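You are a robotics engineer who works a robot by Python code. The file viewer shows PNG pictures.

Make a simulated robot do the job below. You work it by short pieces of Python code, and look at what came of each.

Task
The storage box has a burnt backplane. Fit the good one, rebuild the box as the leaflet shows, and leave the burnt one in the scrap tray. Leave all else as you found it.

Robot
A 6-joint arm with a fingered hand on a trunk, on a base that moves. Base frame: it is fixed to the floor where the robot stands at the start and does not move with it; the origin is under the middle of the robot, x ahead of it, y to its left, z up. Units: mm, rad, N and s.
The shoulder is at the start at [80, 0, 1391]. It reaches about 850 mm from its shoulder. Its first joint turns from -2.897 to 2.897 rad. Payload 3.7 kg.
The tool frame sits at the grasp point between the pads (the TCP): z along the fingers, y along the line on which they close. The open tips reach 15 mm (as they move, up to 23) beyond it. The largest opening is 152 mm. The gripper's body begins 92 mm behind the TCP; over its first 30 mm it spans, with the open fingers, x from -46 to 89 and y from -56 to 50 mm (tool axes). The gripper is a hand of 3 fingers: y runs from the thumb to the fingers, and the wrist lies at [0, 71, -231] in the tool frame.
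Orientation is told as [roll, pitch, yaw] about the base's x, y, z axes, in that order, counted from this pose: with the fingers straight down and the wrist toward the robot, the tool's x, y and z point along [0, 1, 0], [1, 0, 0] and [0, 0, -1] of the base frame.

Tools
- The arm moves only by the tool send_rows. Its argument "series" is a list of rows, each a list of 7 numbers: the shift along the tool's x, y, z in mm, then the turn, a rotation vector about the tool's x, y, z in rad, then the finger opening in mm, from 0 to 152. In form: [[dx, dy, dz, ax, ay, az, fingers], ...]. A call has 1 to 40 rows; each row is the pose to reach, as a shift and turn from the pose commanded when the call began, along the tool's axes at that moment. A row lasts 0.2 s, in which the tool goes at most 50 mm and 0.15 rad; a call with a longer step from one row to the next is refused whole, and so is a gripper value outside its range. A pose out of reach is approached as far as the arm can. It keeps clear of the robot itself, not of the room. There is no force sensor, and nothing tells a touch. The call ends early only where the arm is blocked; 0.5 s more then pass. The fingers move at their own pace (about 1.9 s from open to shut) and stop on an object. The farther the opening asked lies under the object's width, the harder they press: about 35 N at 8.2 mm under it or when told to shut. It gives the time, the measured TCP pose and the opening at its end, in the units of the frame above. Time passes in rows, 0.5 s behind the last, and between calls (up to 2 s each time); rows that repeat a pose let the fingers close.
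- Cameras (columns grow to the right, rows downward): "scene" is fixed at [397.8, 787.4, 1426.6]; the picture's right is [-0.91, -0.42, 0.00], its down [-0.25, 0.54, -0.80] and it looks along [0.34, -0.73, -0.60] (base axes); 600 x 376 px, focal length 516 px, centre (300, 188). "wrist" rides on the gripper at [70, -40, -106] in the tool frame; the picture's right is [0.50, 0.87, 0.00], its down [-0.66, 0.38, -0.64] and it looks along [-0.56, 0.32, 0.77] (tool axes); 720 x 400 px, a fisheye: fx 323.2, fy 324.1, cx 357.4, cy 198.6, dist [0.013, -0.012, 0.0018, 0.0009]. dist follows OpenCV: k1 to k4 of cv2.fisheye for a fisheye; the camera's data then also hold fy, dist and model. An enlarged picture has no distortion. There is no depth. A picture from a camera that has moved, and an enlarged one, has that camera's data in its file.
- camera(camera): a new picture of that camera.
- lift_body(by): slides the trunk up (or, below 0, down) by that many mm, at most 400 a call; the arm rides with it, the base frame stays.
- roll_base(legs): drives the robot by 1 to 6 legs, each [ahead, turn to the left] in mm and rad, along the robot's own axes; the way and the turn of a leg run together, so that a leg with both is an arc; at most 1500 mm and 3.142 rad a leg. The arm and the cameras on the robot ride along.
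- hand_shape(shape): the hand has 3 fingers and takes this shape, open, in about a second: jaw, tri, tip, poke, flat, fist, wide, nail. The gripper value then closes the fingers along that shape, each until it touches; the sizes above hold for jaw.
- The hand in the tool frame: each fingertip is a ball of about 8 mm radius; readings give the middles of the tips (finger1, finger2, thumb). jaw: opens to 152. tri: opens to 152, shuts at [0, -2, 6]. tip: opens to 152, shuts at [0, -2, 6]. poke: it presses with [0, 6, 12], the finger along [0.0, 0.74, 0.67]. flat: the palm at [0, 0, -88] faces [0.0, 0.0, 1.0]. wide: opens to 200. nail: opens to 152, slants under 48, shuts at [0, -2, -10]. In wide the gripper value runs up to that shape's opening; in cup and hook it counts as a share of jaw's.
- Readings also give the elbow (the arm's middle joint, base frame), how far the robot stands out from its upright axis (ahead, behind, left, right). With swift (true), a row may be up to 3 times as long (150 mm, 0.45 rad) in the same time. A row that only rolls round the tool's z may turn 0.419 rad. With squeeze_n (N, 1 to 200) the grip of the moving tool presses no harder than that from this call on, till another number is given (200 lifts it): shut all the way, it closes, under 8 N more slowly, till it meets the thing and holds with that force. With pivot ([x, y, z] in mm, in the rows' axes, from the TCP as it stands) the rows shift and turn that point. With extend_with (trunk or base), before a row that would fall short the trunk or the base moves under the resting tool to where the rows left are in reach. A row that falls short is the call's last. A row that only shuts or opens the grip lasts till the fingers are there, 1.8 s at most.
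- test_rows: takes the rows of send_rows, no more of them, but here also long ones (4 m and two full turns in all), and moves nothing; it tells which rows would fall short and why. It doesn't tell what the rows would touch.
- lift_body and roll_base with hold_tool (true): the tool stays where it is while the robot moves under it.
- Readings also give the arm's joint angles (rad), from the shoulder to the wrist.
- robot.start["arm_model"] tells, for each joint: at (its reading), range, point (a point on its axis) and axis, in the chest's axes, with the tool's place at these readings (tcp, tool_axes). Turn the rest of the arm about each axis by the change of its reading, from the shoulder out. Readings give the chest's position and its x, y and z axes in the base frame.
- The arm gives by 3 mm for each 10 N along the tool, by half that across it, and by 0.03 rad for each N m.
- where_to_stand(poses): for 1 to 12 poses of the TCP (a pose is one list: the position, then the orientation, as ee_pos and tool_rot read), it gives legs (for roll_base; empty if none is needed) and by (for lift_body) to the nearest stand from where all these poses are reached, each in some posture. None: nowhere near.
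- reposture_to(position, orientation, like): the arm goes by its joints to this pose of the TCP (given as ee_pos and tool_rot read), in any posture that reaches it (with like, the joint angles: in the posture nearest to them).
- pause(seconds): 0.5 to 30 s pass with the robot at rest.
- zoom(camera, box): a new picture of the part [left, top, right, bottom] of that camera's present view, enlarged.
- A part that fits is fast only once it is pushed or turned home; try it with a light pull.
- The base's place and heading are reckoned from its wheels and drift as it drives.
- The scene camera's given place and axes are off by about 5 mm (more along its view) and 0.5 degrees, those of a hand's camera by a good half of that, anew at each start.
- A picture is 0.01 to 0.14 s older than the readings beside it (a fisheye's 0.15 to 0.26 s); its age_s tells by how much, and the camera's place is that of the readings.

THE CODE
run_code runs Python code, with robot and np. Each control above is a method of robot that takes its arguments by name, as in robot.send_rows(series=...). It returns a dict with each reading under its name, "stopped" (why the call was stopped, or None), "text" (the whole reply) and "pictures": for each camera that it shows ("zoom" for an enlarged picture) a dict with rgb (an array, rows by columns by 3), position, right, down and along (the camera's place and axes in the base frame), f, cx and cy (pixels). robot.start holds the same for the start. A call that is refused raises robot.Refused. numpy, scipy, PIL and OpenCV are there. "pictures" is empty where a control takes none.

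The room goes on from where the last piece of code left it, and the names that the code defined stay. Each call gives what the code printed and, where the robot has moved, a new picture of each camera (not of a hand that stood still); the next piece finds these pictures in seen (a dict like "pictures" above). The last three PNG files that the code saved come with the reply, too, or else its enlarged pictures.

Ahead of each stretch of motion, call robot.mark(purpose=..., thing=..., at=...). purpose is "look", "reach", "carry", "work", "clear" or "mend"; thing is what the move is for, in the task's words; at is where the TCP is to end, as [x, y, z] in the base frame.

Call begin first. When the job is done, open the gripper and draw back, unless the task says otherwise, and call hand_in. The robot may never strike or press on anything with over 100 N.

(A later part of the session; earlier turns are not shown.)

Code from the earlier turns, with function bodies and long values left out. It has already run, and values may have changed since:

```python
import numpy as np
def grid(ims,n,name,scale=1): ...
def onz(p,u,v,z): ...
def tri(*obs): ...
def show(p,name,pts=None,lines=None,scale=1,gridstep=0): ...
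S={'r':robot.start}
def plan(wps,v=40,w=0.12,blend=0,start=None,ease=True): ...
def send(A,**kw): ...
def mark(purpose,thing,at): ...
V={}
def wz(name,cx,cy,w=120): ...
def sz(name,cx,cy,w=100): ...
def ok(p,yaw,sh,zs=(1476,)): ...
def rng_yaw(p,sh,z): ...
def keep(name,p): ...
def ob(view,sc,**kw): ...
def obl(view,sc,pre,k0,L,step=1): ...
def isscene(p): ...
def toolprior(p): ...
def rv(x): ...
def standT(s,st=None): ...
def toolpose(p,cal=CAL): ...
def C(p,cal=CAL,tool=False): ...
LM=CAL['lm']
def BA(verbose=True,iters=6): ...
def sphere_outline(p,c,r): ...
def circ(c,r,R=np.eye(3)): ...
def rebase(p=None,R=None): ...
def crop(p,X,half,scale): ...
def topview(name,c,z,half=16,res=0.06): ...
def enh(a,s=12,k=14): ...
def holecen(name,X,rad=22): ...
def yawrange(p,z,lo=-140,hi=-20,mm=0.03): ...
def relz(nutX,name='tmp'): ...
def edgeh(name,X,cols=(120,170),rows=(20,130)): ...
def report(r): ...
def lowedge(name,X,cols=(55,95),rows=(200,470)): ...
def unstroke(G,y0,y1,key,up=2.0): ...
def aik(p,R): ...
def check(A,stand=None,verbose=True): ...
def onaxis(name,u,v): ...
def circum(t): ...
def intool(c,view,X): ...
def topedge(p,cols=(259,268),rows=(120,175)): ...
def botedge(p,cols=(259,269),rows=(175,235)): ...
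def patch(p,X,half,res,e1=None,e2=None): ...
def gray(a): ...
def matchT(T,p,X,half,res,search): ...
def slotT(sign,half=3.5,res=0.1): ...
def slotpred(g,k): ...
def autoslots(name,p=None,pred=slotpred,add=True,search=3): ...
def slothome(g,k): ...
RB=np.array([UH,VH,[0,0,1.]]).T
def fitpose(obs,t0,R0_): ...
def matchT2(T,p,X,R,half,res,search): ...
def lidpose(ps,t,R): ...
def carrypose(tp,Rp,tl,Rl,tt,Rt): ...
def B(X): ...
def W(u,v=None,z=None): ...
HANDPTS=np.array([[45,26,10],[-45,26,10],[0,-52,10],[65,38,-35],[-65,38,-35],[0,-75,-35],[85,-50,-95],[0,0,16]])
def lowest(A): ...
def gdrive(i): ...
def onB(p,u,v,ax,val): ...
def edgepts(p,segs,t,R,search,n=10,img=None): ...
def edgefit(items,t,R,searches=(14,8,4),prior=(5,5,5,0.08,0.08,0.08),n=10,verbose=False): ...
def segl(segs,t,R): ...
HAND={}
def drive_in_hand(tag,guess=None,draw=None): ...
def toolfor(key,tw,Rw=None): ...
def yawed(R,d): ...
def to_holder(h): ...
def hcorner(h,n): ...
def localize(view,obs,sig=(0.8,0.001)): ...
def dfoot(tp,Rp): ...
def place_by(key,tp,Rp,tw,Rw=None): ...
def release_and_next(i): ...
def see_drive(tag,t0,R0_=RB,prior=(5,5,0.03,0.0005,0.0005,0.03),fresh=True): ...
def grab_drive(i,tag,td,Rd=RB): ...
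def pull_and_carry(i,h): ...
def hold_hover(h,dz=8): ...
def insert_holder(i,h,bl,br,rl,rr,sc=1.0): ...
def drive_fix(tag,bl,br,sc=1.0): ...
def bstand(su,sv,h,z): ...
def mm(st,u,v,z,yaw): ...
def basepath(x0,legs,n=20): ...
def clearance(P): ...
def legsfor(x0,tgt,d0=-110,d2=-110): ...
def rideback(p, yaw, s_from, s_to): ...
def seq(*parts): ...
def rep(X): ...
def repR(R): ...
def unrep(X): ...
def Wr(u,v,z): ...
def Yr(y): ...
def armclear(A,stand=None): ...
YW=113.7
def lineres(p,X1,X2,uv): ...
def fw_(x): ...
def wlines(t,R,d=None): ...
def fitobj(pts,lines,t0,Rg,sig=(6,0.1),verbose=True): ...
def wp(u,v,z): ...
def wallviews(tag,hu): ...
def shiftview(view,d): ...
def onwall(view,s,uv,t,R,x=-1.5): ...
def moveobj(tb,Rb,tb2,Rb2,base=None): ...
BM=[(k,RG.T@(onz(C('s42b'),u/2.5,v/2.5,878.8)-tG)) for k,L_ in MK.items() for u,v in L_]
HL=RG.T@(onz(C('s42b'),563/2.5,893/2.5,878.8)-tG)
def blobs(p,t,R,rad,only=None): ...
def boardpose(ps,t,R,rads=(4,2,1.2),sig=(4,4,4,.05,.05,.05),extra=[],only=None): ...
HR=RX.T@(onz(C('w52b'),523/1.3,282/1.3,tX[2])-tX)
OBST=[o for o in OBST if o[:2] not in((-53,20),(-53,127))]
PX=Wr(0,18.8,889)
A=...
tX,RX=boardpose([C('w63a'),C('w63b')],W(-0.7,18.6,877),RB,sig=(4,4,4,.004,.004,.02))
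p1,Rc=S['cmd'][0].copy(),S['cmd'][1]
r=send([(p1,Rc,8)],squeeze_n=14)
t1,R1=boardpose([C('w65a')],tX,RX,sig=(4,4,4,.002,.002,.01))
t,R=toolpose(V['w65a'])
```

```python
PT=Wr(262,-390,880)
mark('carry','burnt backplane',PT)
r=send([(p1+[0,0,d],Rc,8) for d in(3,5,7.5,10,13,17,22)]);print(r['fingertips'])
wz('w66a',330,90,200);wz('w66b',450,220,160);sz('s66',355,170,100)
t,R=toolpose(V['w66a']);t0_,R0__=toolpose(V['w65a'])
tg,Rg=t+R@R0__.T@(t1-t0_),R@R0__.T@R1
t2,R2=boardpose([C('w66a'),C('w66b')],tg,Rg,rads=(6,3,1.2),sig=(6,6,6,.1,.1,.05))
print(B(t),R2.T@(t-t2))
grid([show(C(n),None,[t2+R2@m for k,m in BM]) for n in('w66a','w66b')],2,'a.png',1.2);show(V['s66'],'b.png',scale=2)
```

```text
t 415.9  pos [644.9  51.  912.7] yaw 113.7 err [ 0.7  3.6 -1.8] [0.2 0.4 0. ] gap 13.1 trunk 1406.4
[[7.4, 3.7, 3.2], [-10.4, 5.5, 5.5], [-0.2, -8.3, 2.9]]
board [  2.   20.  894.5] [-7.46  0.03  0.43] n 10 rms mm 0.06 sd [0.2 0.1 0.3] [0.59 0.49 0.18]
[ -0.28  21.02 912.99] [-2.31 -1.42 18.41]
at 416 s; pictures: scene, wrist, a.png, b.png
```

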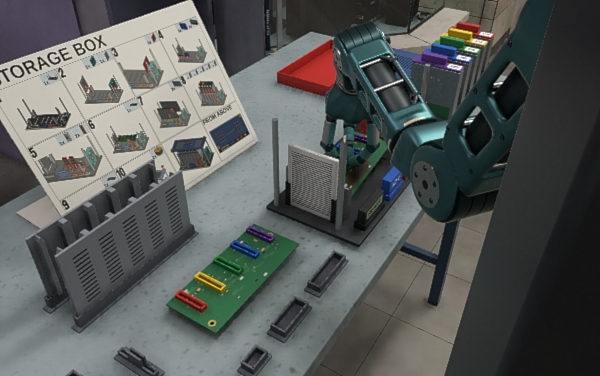

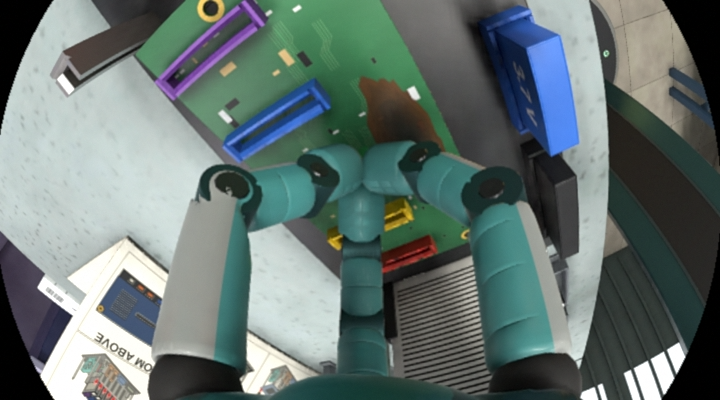

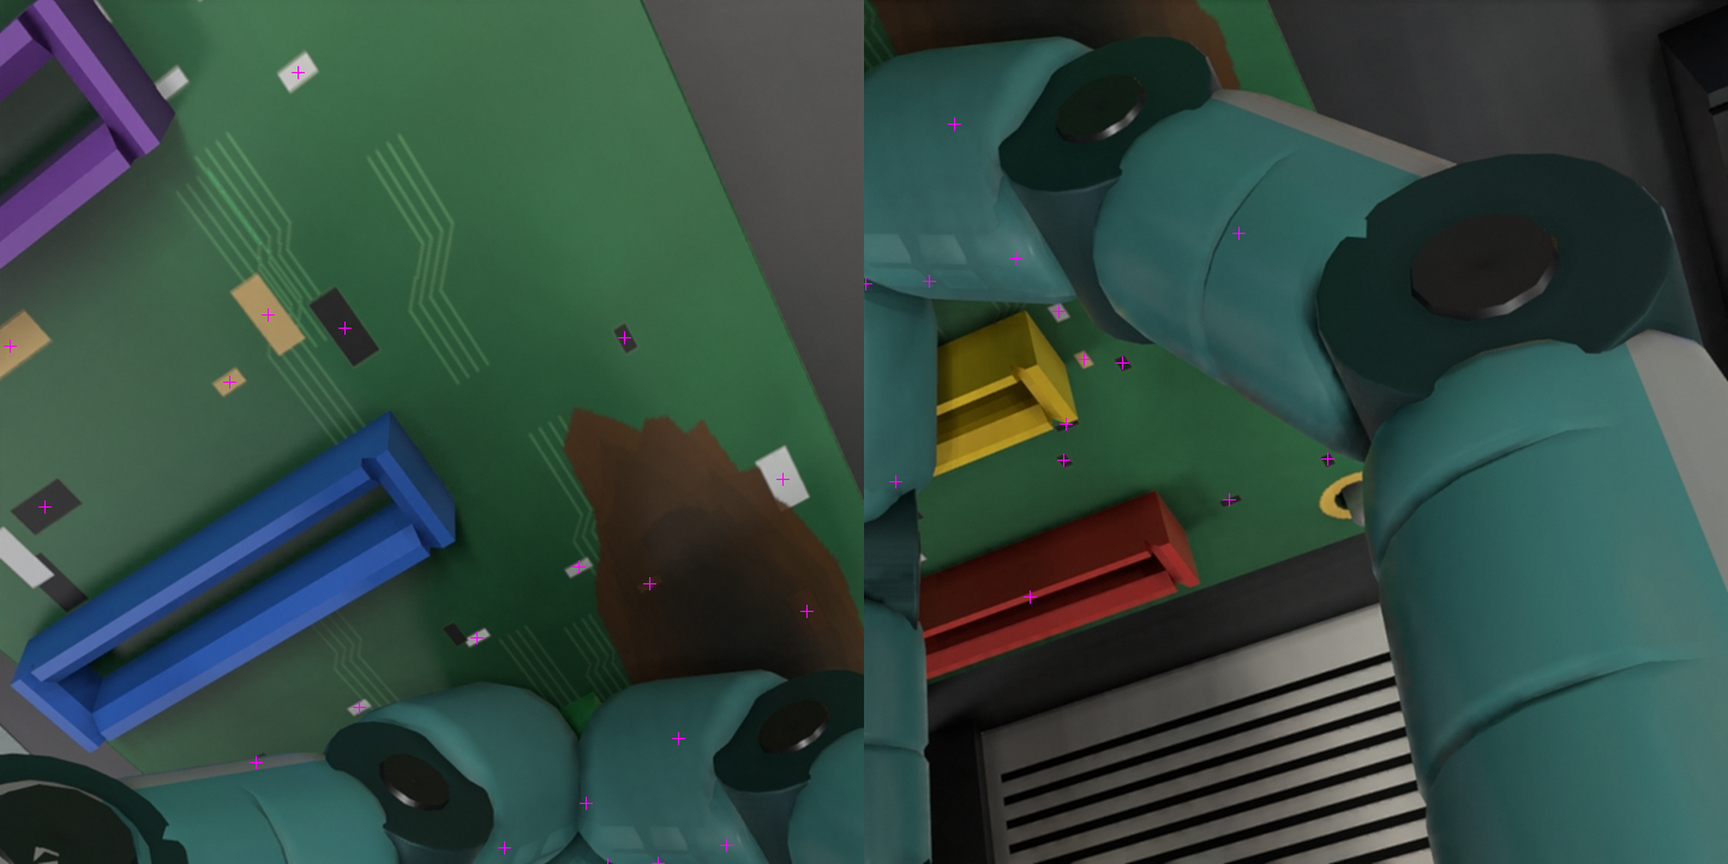

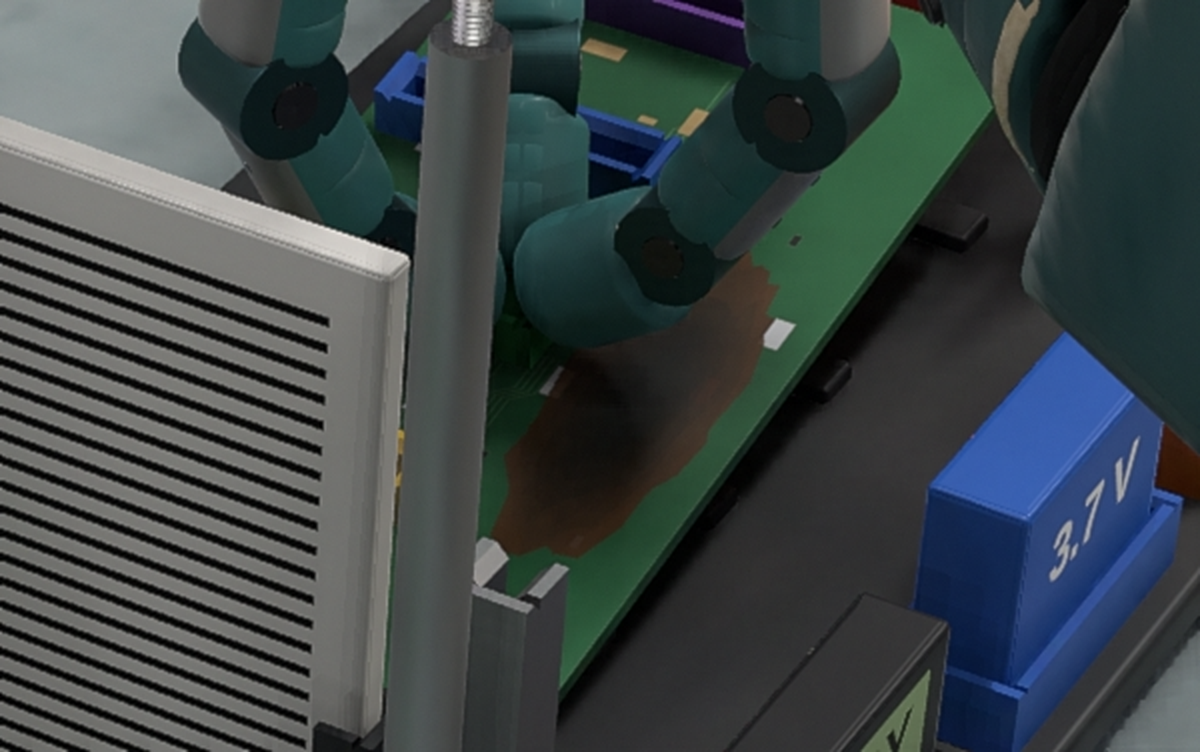

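```python
wz('w66L',465,235,50);wz('w66G',130,60,140);wz('w66c',360,190,110);sz('s66c',350,172,35);sz('s66R',385,135,70)
print('HL',B(t2+R2@HL).round(1),'pin',B(LM['pinL']).round(1),'HR',B(t2+R2@HR).round(1),'corner BR',B(t2+R2@[43.6,-100,0]).round(1),'BL',B(t2+R2@[43.6,100,0]).round(1))
print([(R2.T@(t+R@np.array(f)-t2)).round(1) for f in r['fingertips']])
grid([show(C('w66L'),None,[t2+R2@HL,LM['pinL']]),V['w66G']['rgb'],V['w66c']['rgb']],3,'a.png',0.9);grid([V['s66c'],V['s66R']],2,'b.png',1.5)
```

```text
HL [-29.2 110.3 882.7] pin [-30.  109.3 886.4] HR [  8.9 -70.3 907.2] corner BR [ 46.4 -78.8 907.5] BL [ 44.9 119.5 881.5]
[array([-10.6,  -1.4,  15.2]), array([ 4. ,  9.1, 14.2]), array([ 1.9, -8.1, 14.6])]
at 416 s; pictures: a.png, b.png
```

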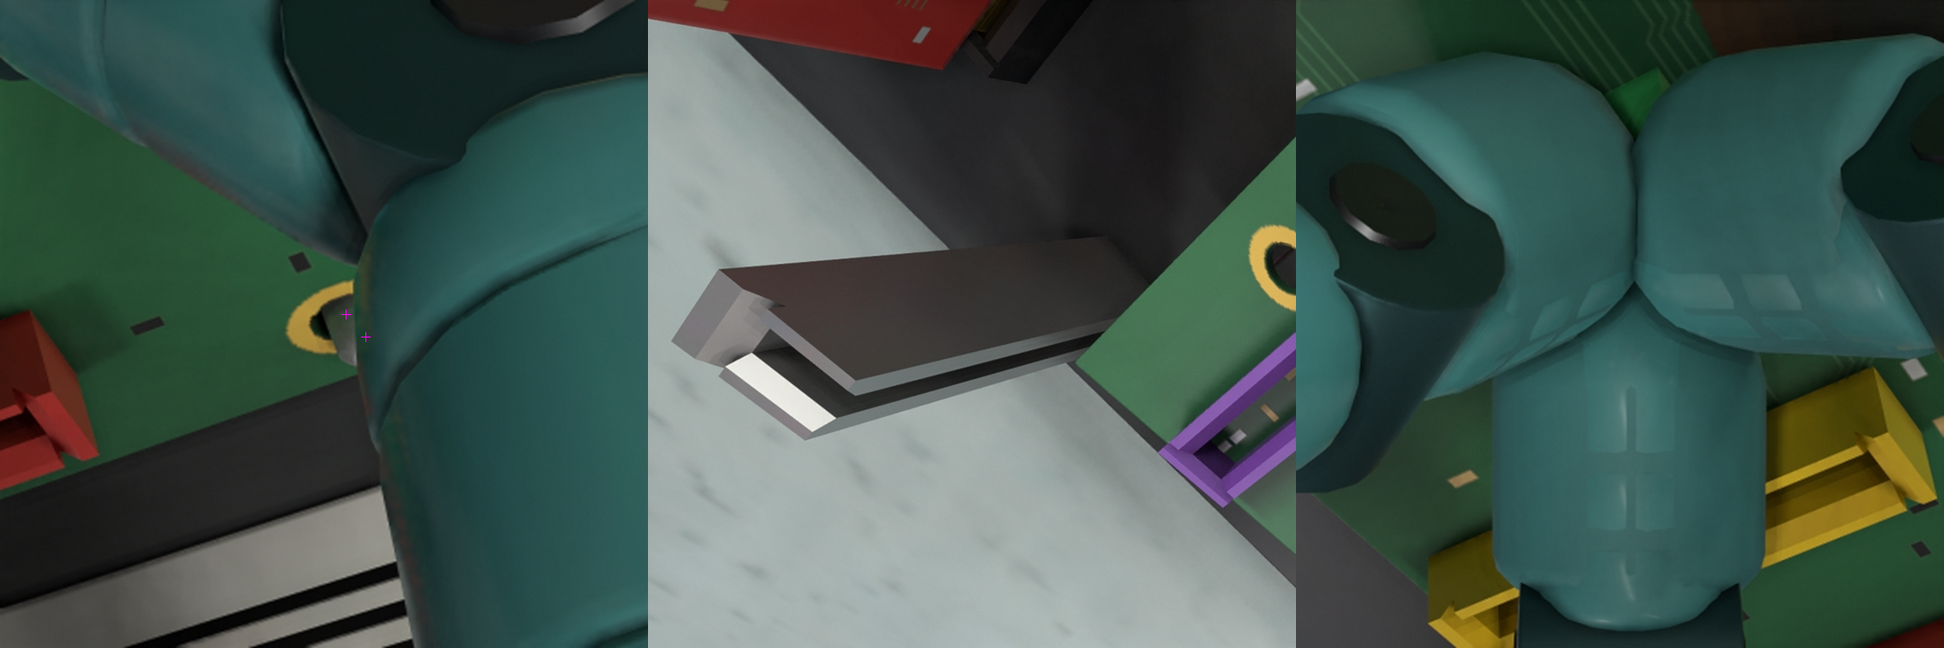

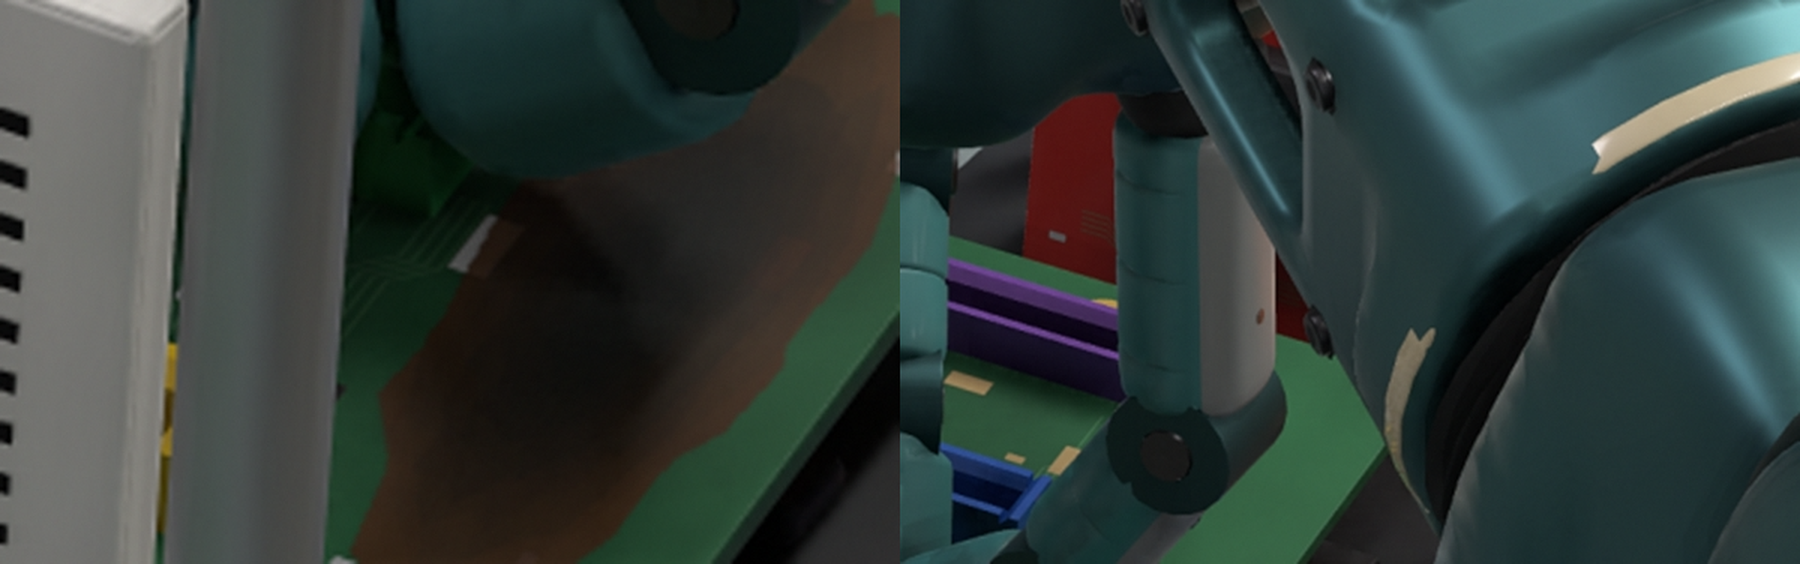

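```python
grid([V['w52R'],V['w63G'],V['w66G']],3,'a.png',0.9)
grid([V['w63P'],V['w63Q'],V['w52P']],3,'b.png',0.9)
for a,b in(((266,411),(208,395)),((222,450),(158,440)),((187,303),(72,269)),((132,362),(24,341))):
    X,e=tri((C('w52R'),a[0]/.9,a[1]/.9),(C('w66G'),b[0]/.9,b[1]/.9));print(B(X).round(1),e)
print(B(onz(C('w66G'),(1075-648)/.9,365/.9,907.5)).round(1))
```

```text
[ 44.  -80.3 941.8] [0.3, 0.3]
[ 52.3 -80.2 943.5] [0.3, 0.3]
[ 40.  -91.4 943.7] [0.6, 0.6]
[ 53.2 -91.8 942.7] [0.5, 0.5]
[ 46.6 -77.6 907.5]
at 416 s; pictures: a.png, b.png
```

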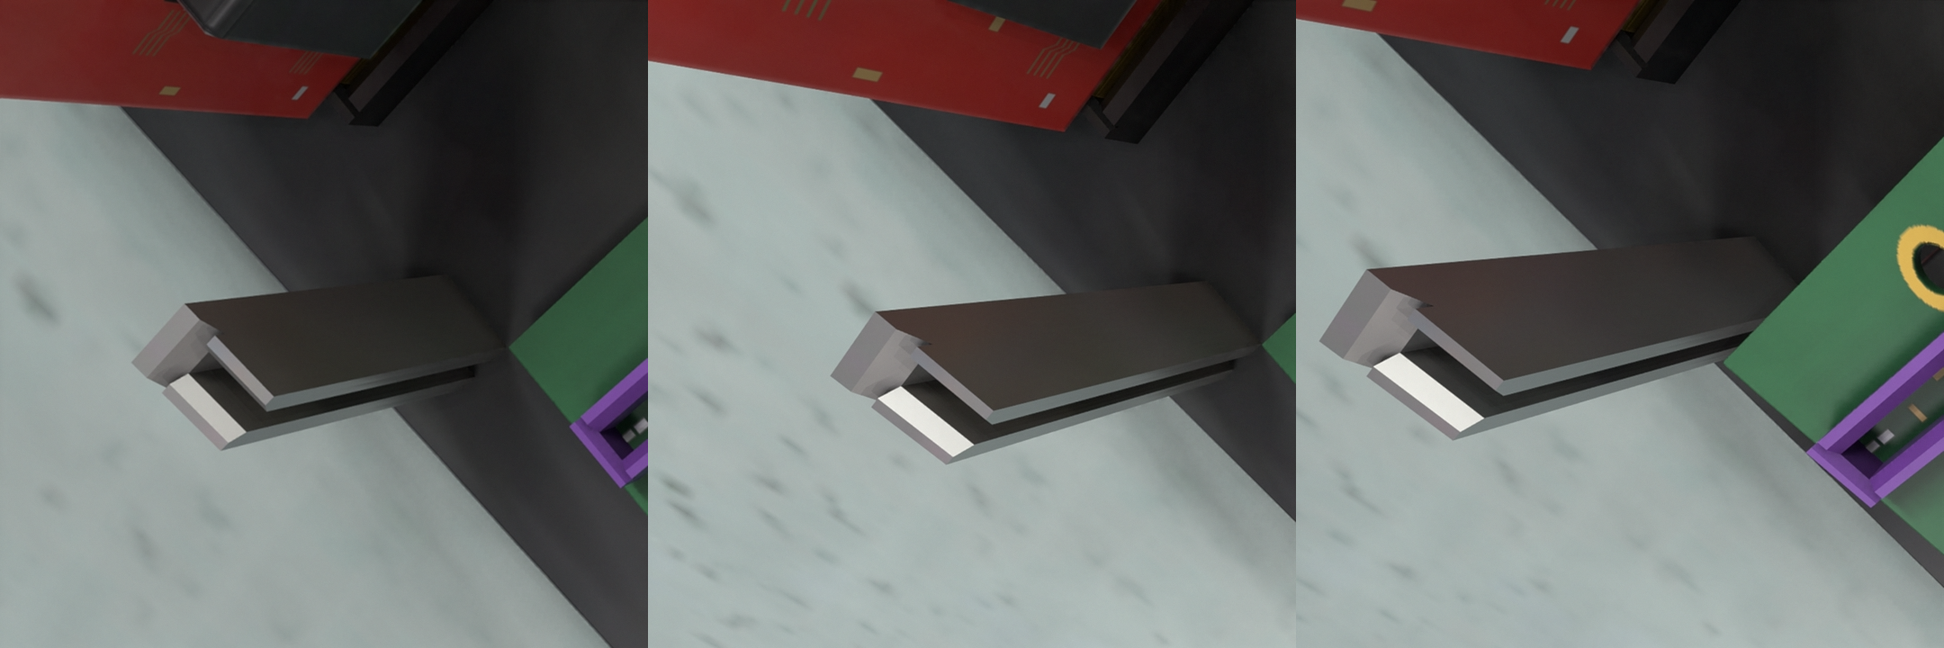

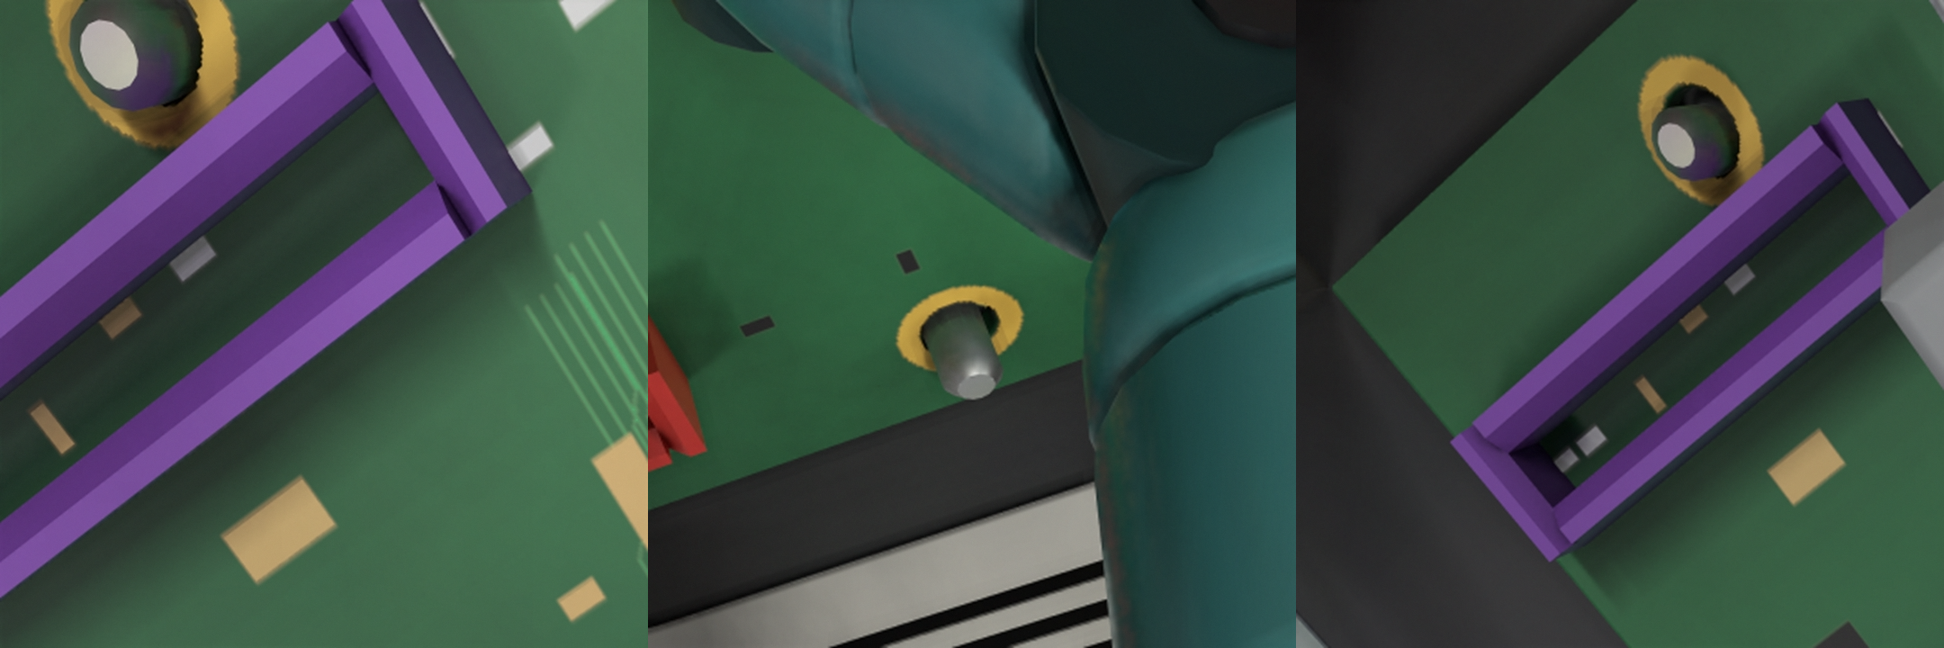

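```python
p0,Rc=S['cmd'][0].copy(),S['cmd'][1]
mark('mend','burnt backplane',p0-[0,0,16])
r=send([(p0+RB@np.array(d),Rc,8) for d in((-1,0,-2.5),(-2.2,0,-6),(-3,0,-9.5))]);print(r['fingertips'])
def seeboard(tag,tg,Rg,rads=(6,3,1.2),sig=(6,6,6,.1,.1,.05),pic=True):
    wz('w%sa'%tag,330,70,200);wz('w%sb'%tag,450,200,180)
    t2,R2=boardpose([C('w%sa'%tag),C('w%sb'%tag)],tg,Rg,rads=rads,sig=sig)
    t,R=toolpose(V['w%sa'%tag]);print('tcp',B(t).round(1),'rel',(R2.T@(t-t2)).round(1),'tips',[(R2.T@(t+R@np.array(f)-t2)).round(1).tolist() for f in S['r']['fingertips']])
    print('HL',B(t2+R2@HL).round(1),'HR',B(t2+R2@HR).round(1))
    if pic: grid([show(C('w%s%s'%(tag,n)),None,[t2+R2@m for k,m in BM]+[t2+R2@HL,t2+R2@HR]) for n in 'ab'],2,'a.png',1.2)
    return t2,R2
HR[2]=0
t3,R3=seeboard('67',W(0,19,886),RB@rv(np.radians([-3,0,0])))
sz('s67',355,170,100);show(V['s67'],'b.png',scale=2)
```

```text
t 416.8  pos [643.6  50.3 905.6] yaw 113.6 err [2.3 2.5 0.6] [ 0.   0.  -0.1] gap 12.9 trunk 1406.3
[[5.1, 2.7, 1.1], [-10.4, 5.5, 5.5], [0.5, -9.0, 2.9]]
board [  1.   19.3 886.4] [-4.29 -0.2   0.06] n 14 rms mm 0.05 sd [0.1 0.1 0.2] [0.19 0.46 0.09]
tcp [ -1.8  20.1 905.3] rel [-2.7 -0.6 18.8] tips [[-8.5, -0.7, 17.8], [3.5, 9.7, 14.1], [1.3, -8.4, 15.3]]
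HL [-29.6 110.3 879.5] HR [  7.3 -71.7 893.3]
at 417 s; pictures: scene, wrist, a.png, b.png
```

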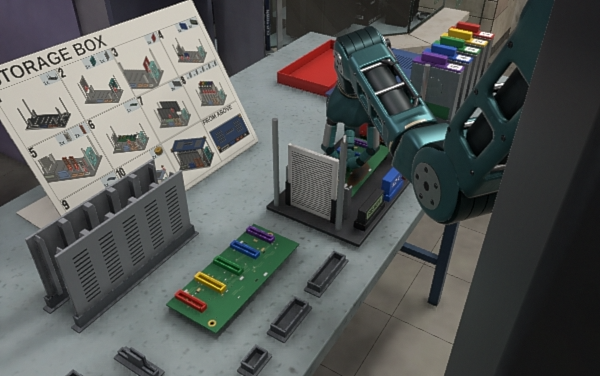

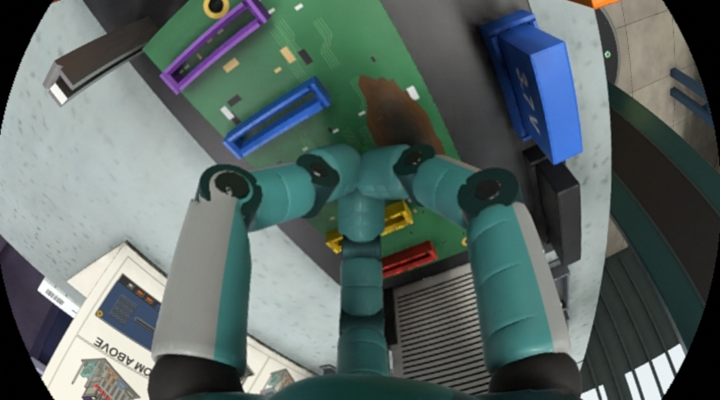

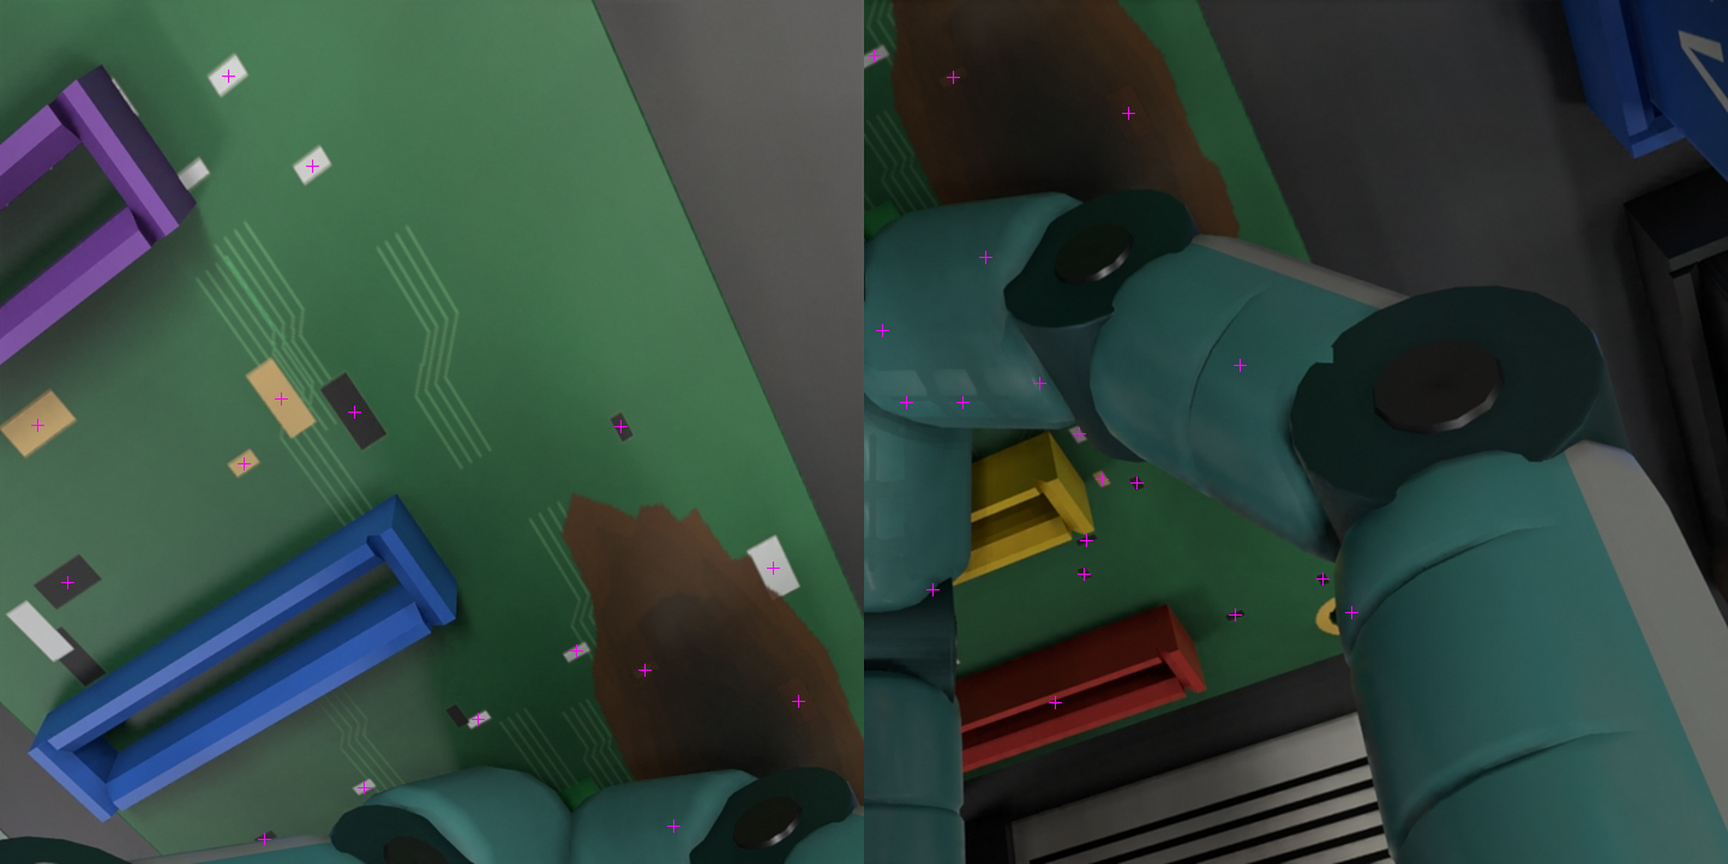

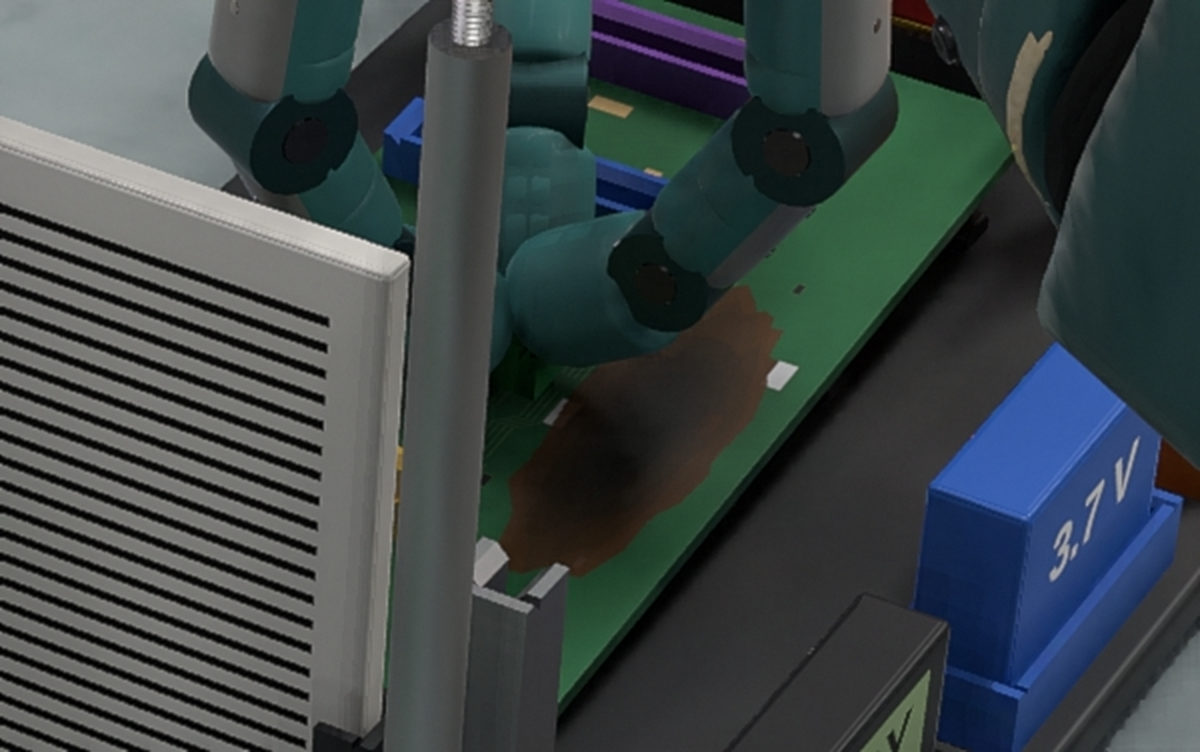

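```python
p0,Rc=S['cmd'][0].copy(),S['cmd'][1]
r=send([(p0+RB@np.array(d),Rc,8) for d in((-1.3,0,-1),(-1.6,0,-3.5),(-1.6,0,-6.5))]);print(r['fingertips'])
t3,R3=seeboard('68',W(0,19,880.5),RB@rv(np.radians([-0.7,0,0])))
c=C('s54');b0=B(onz(c,978/2,693/2,870.7));print('socket front-left foot',b0.round(1))
X,e=tri((c,923/2,497/2),(C('w63b'),(1829-936)/1.3,627/1.3));print(B(X).round(1),e)
X,e=tri((c,1027/2,377/2),(C('w63b'),(1758-936)/1.3,125/1.3));print(B(X).round(1),e)
print(HAND if len(str(HAND))<1500 else type(HAND),HANDPTS.round())
```

```text
t 417.7  pos [642.9  49.8 901.6] yaw 113.6 err [3.2 1.9 3.1] [-0.3 -0.1 -0.1] gap 13.0 trunk 1405.6
[[5.1, 2.7, 1.1], [-10.5, 5.5, 4.6], [0.5, -9.0, 2.9]]
board [ -0.1  18.6 882.9] [-2.54  0.02 -0.64] n 18 rms mm 0.06 sd [0.1 0.1 0.2] [0.15 0.41 0.07]
tcp [ -2.7  19.5 901.5] rel [-2.6  0.1 18.7] tips [[-8.3, -0.1, 17.6], [3.7, 10.4, 14.5], [1.6, -7.8, 15.5]]
HL [-29.6 110.1 878.8] HR [  5.1 -72.7 886.9]
socket front-left foot [-98.7  48.4 870.7]
[-80.8  46.4 911.3] [0.1, 0.1]
[-80.9  -4.8 911.3] [0.3, 0.3]
{'drive': (array([ 6.8 , -2.78, 15.93]), array([[ 0.86, -0.5 ,  0.03],
       [-0.5 , -0.86, -0.01],
       [ 0.03, -0.01, -1.  ]]))} [[ 45  26  10]
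 [-45  26  10]
 [  0 -52  10]
 [ 65  38 -35]
 [-65  38 -35]
 [  0 -75 -35]
 [ 85 -50 -95]
 [  0   0  16]]
at 418 s; pictures: scene, wrist, a.png
```

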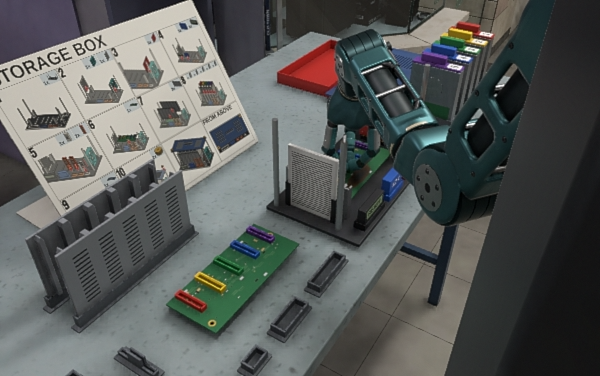

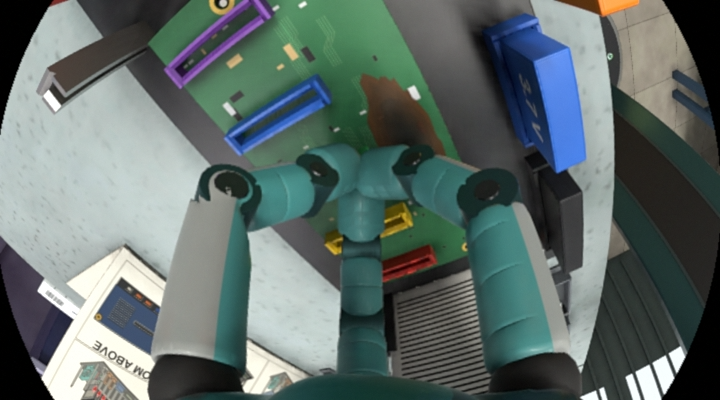

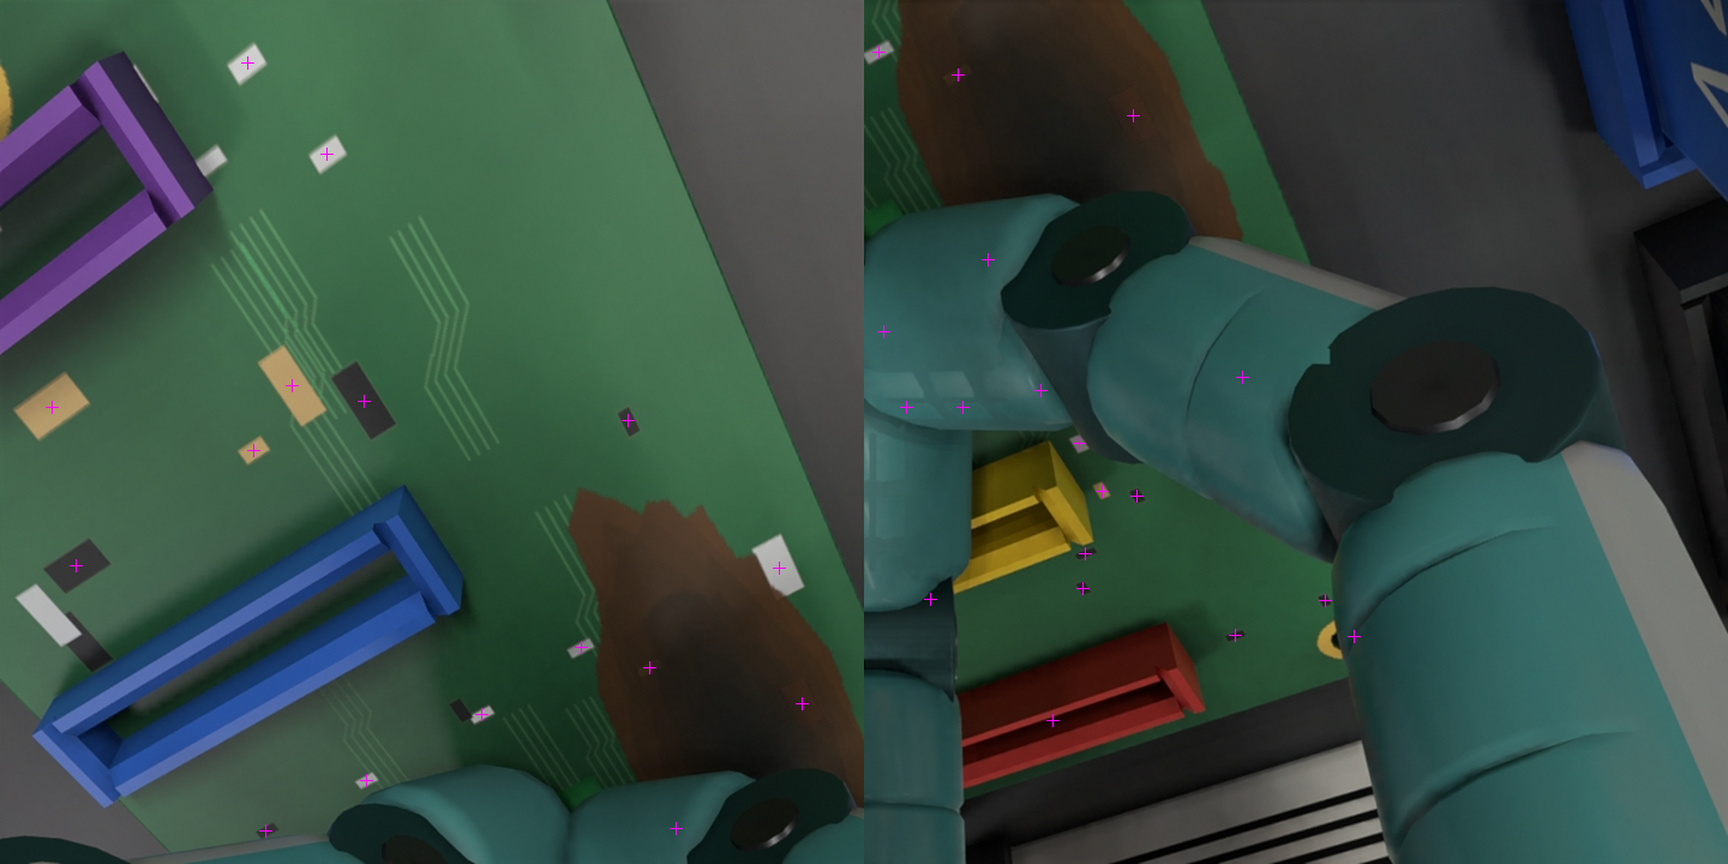

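```python
wz('w68P',222,5,60)
p0,Rc=S['cmd'][0].copy(),S['cmd'][1]
ph=Wr(5.5,18.7,909)
A=[(p0+[1.5,1,3.5],Rc,8),(p0+[1.5,1,3.5],Rc,30)]
A+=[(p0+[1.5,1,3.5]+(ph-p0-[1.5,1,3.5])*s,Rc,g) for s,g in((.45,45),(.8,61),(1,77),(1,93),(1,108),(1,120))]
r=send(A);print(r['fingertips'])
t3,R3=seeboard('69',W(-0.5,18.6,881),RB@rv(np.radians([-1.2,0,-0.4])),pic=False)
wz('w69P',232,5,60);sz('s69',355,165,120)
grid([V['w68P'],V['w69P']],2,'a.png',0.8);show(V['s69'],'b.png',scale=2)
```

```text
t 421.5  pos [651.9  49.2 908.4] yaw 113.6 err [ 1.2  1.1 -0.6] [-0.1  0.2 -0.2] gap 119.2 trunk 1404.6
[[58.4, 33.8, 6.3], [-59.1, 33.7, 6.8], [-0.4, -67.7, 5.9]]
board [ -0.6  18.3 879.5] [-0.08  0.34 -0.52] n 21 rms mm 0.23 sd [0.1 0.1 0.2] [0.18 0.44 0.07]
tcp [  6.4  19.9 908.6] rel [ 6.8  1.6 29.2] tips [[-60.6, 1.2, 22.6], [40.8, 60.6, 22.5], [41.4, -56.6, 23.6]]
HL [-30.2 109.8 879.5] HR [  4.8 -73.1 879.6]
at 421 s; pictures: scene, wrist, a.png, b.png
```

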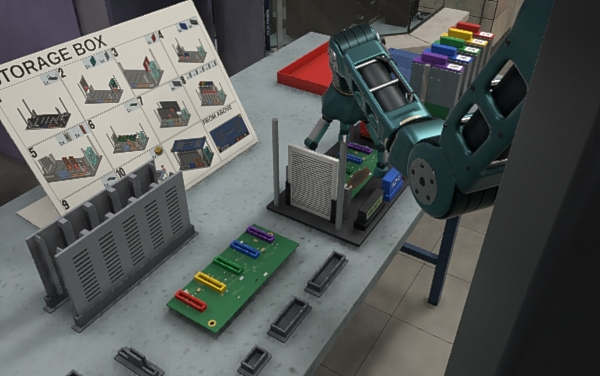

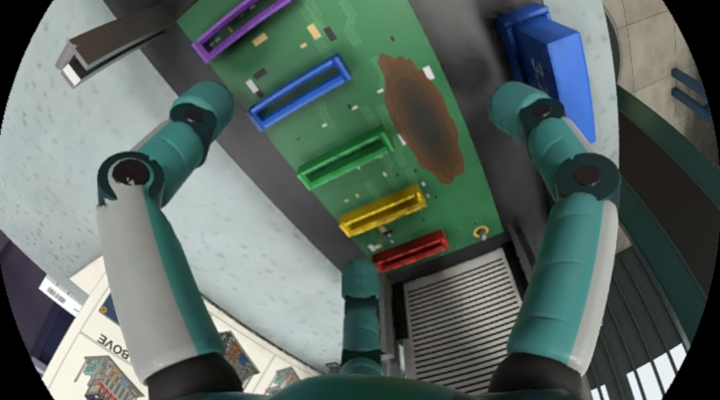

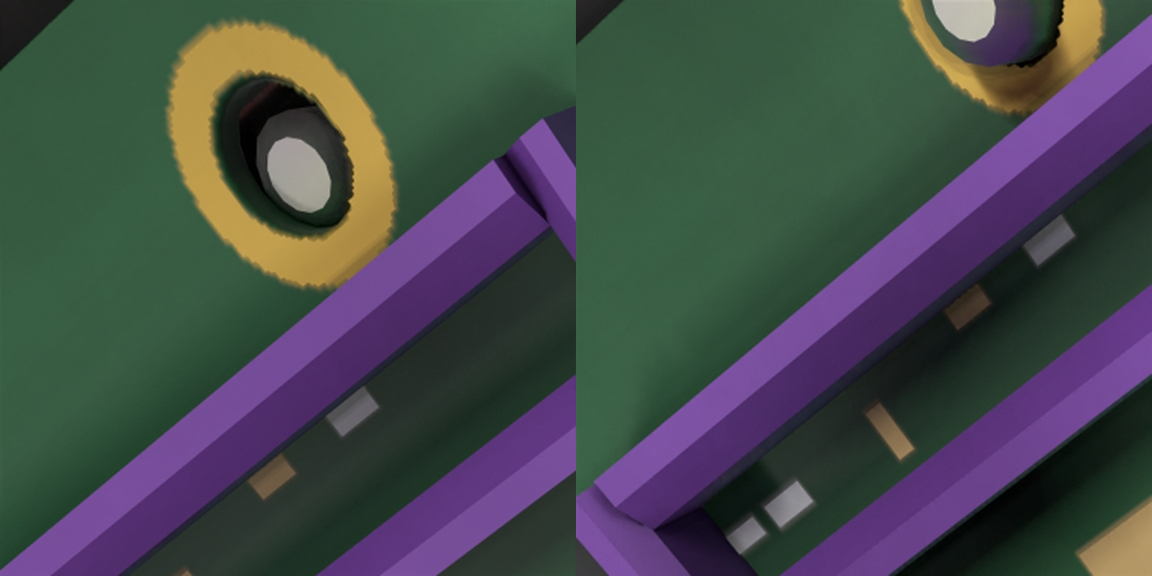

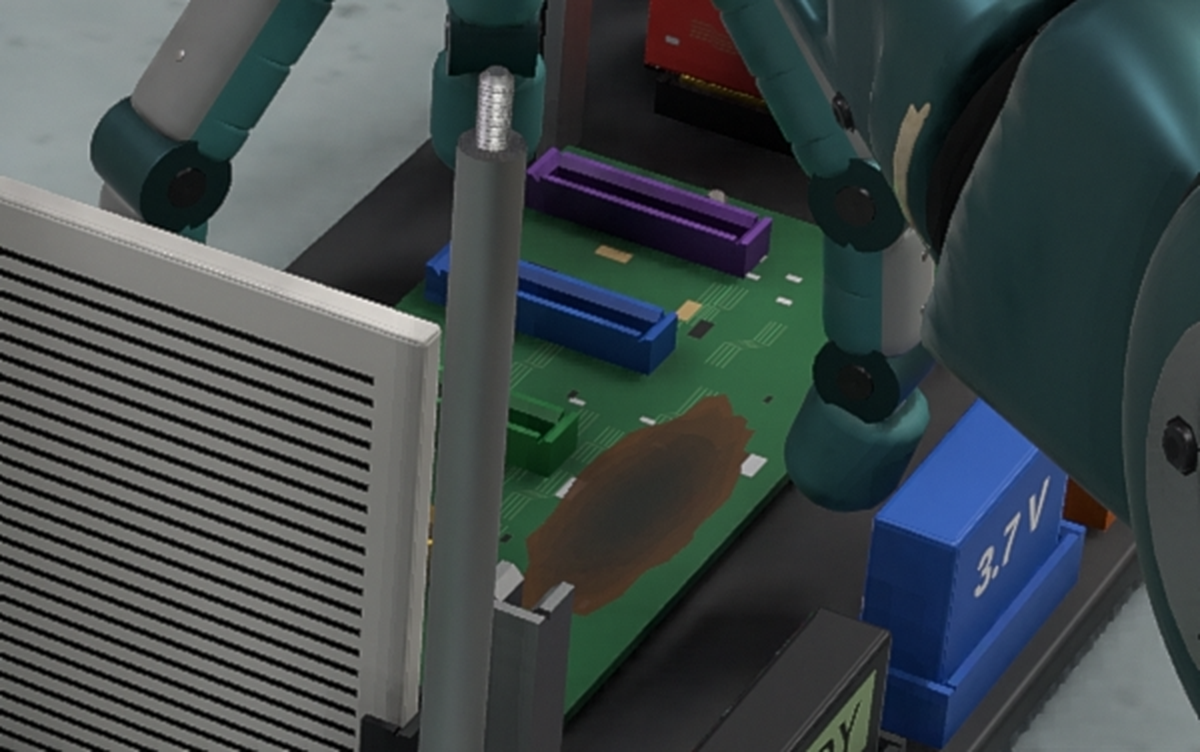

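```python
p0,Rc=S['cmd'][0].copy(),S['cmd'][1]
p1=p0+RB@[-1.2,-2.0,-15]
mark('reach','burnt backplane',p1)
r=send([(p1+[0,0,d],Rc,120) for d in(10,4,0)]);print(r['fingertips'])
t3,R3=seeboard('70',t3,R3,pic=False,rads=(3,1.2),sig=(4,4,4,.003,.003,.01))
r=send([(p1,Rc,14)],squeeze_n=16);print(r['fingertips'])
t4,R4=seeboard('71',t3,R3,pic=False,rads=(3,1.2),sig=(4,4,4,.02,.02,.01))
sz('s71',345,170,120);show(V['s71'],'b.png',scale=2)
```

```text
t 422.3  pos [652.9  48.5 894.4] yaw 113.6 err [3.6 2.2 0.4] [-0.2  0.  -0.2] gap 119.2 trunk 1404.6
[[58.4, 33.8, 6.3], [-59.1, 33.7, 6.8], [-0.4, -67.7, 5.9]]
board [  1.   18.6 877.3] [-0.14  0.32 -0.51] n 23 rms mm 0.22 sd [0.1 0.1 0.2] [0.12 0.16 0.06]
tcp [  7.4  18.9 894.5] rel [ 6.3  0.3 17.3] tips [[-61.1, -0.1, 10.6], [40.3, 59.3, 10.6], [40.9, -57.9, 11.6]]
HL [-28.7 110.1 877.2] HR [  6.4 -72.7 877.5]
t 423.4  pos [649.9  48.  894.7] yaw 113.5 err [0.6 1.7 0.7] [ 0.   0.1 -0.2] gap 98.9 trunk 1406.1
[[42.0, 24.7, 6.1], [-53.8, 30.9, 5.7], [0.4, -63.0, 6.3]]
board [ -0.3  18.2 879.7] [-0.06  0.29 -0.04] n 23 rms mm 0.22 sd [0.1 0.1 0.2] [0.16 0.41 0.07]
tcp [  5.3  18.5 894.6] rel [ 5.5  0.3 14.9] tips [[-43.2, 0.8, 8.6], [36.8, 53.9, 9.4], [36.5, -54.5, 8.6]]
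HL [-30.7 109.5 879.8] HR [  5.9 -73.1 879.8]
at 423 s; pictures: scene, wrist, b.png
```

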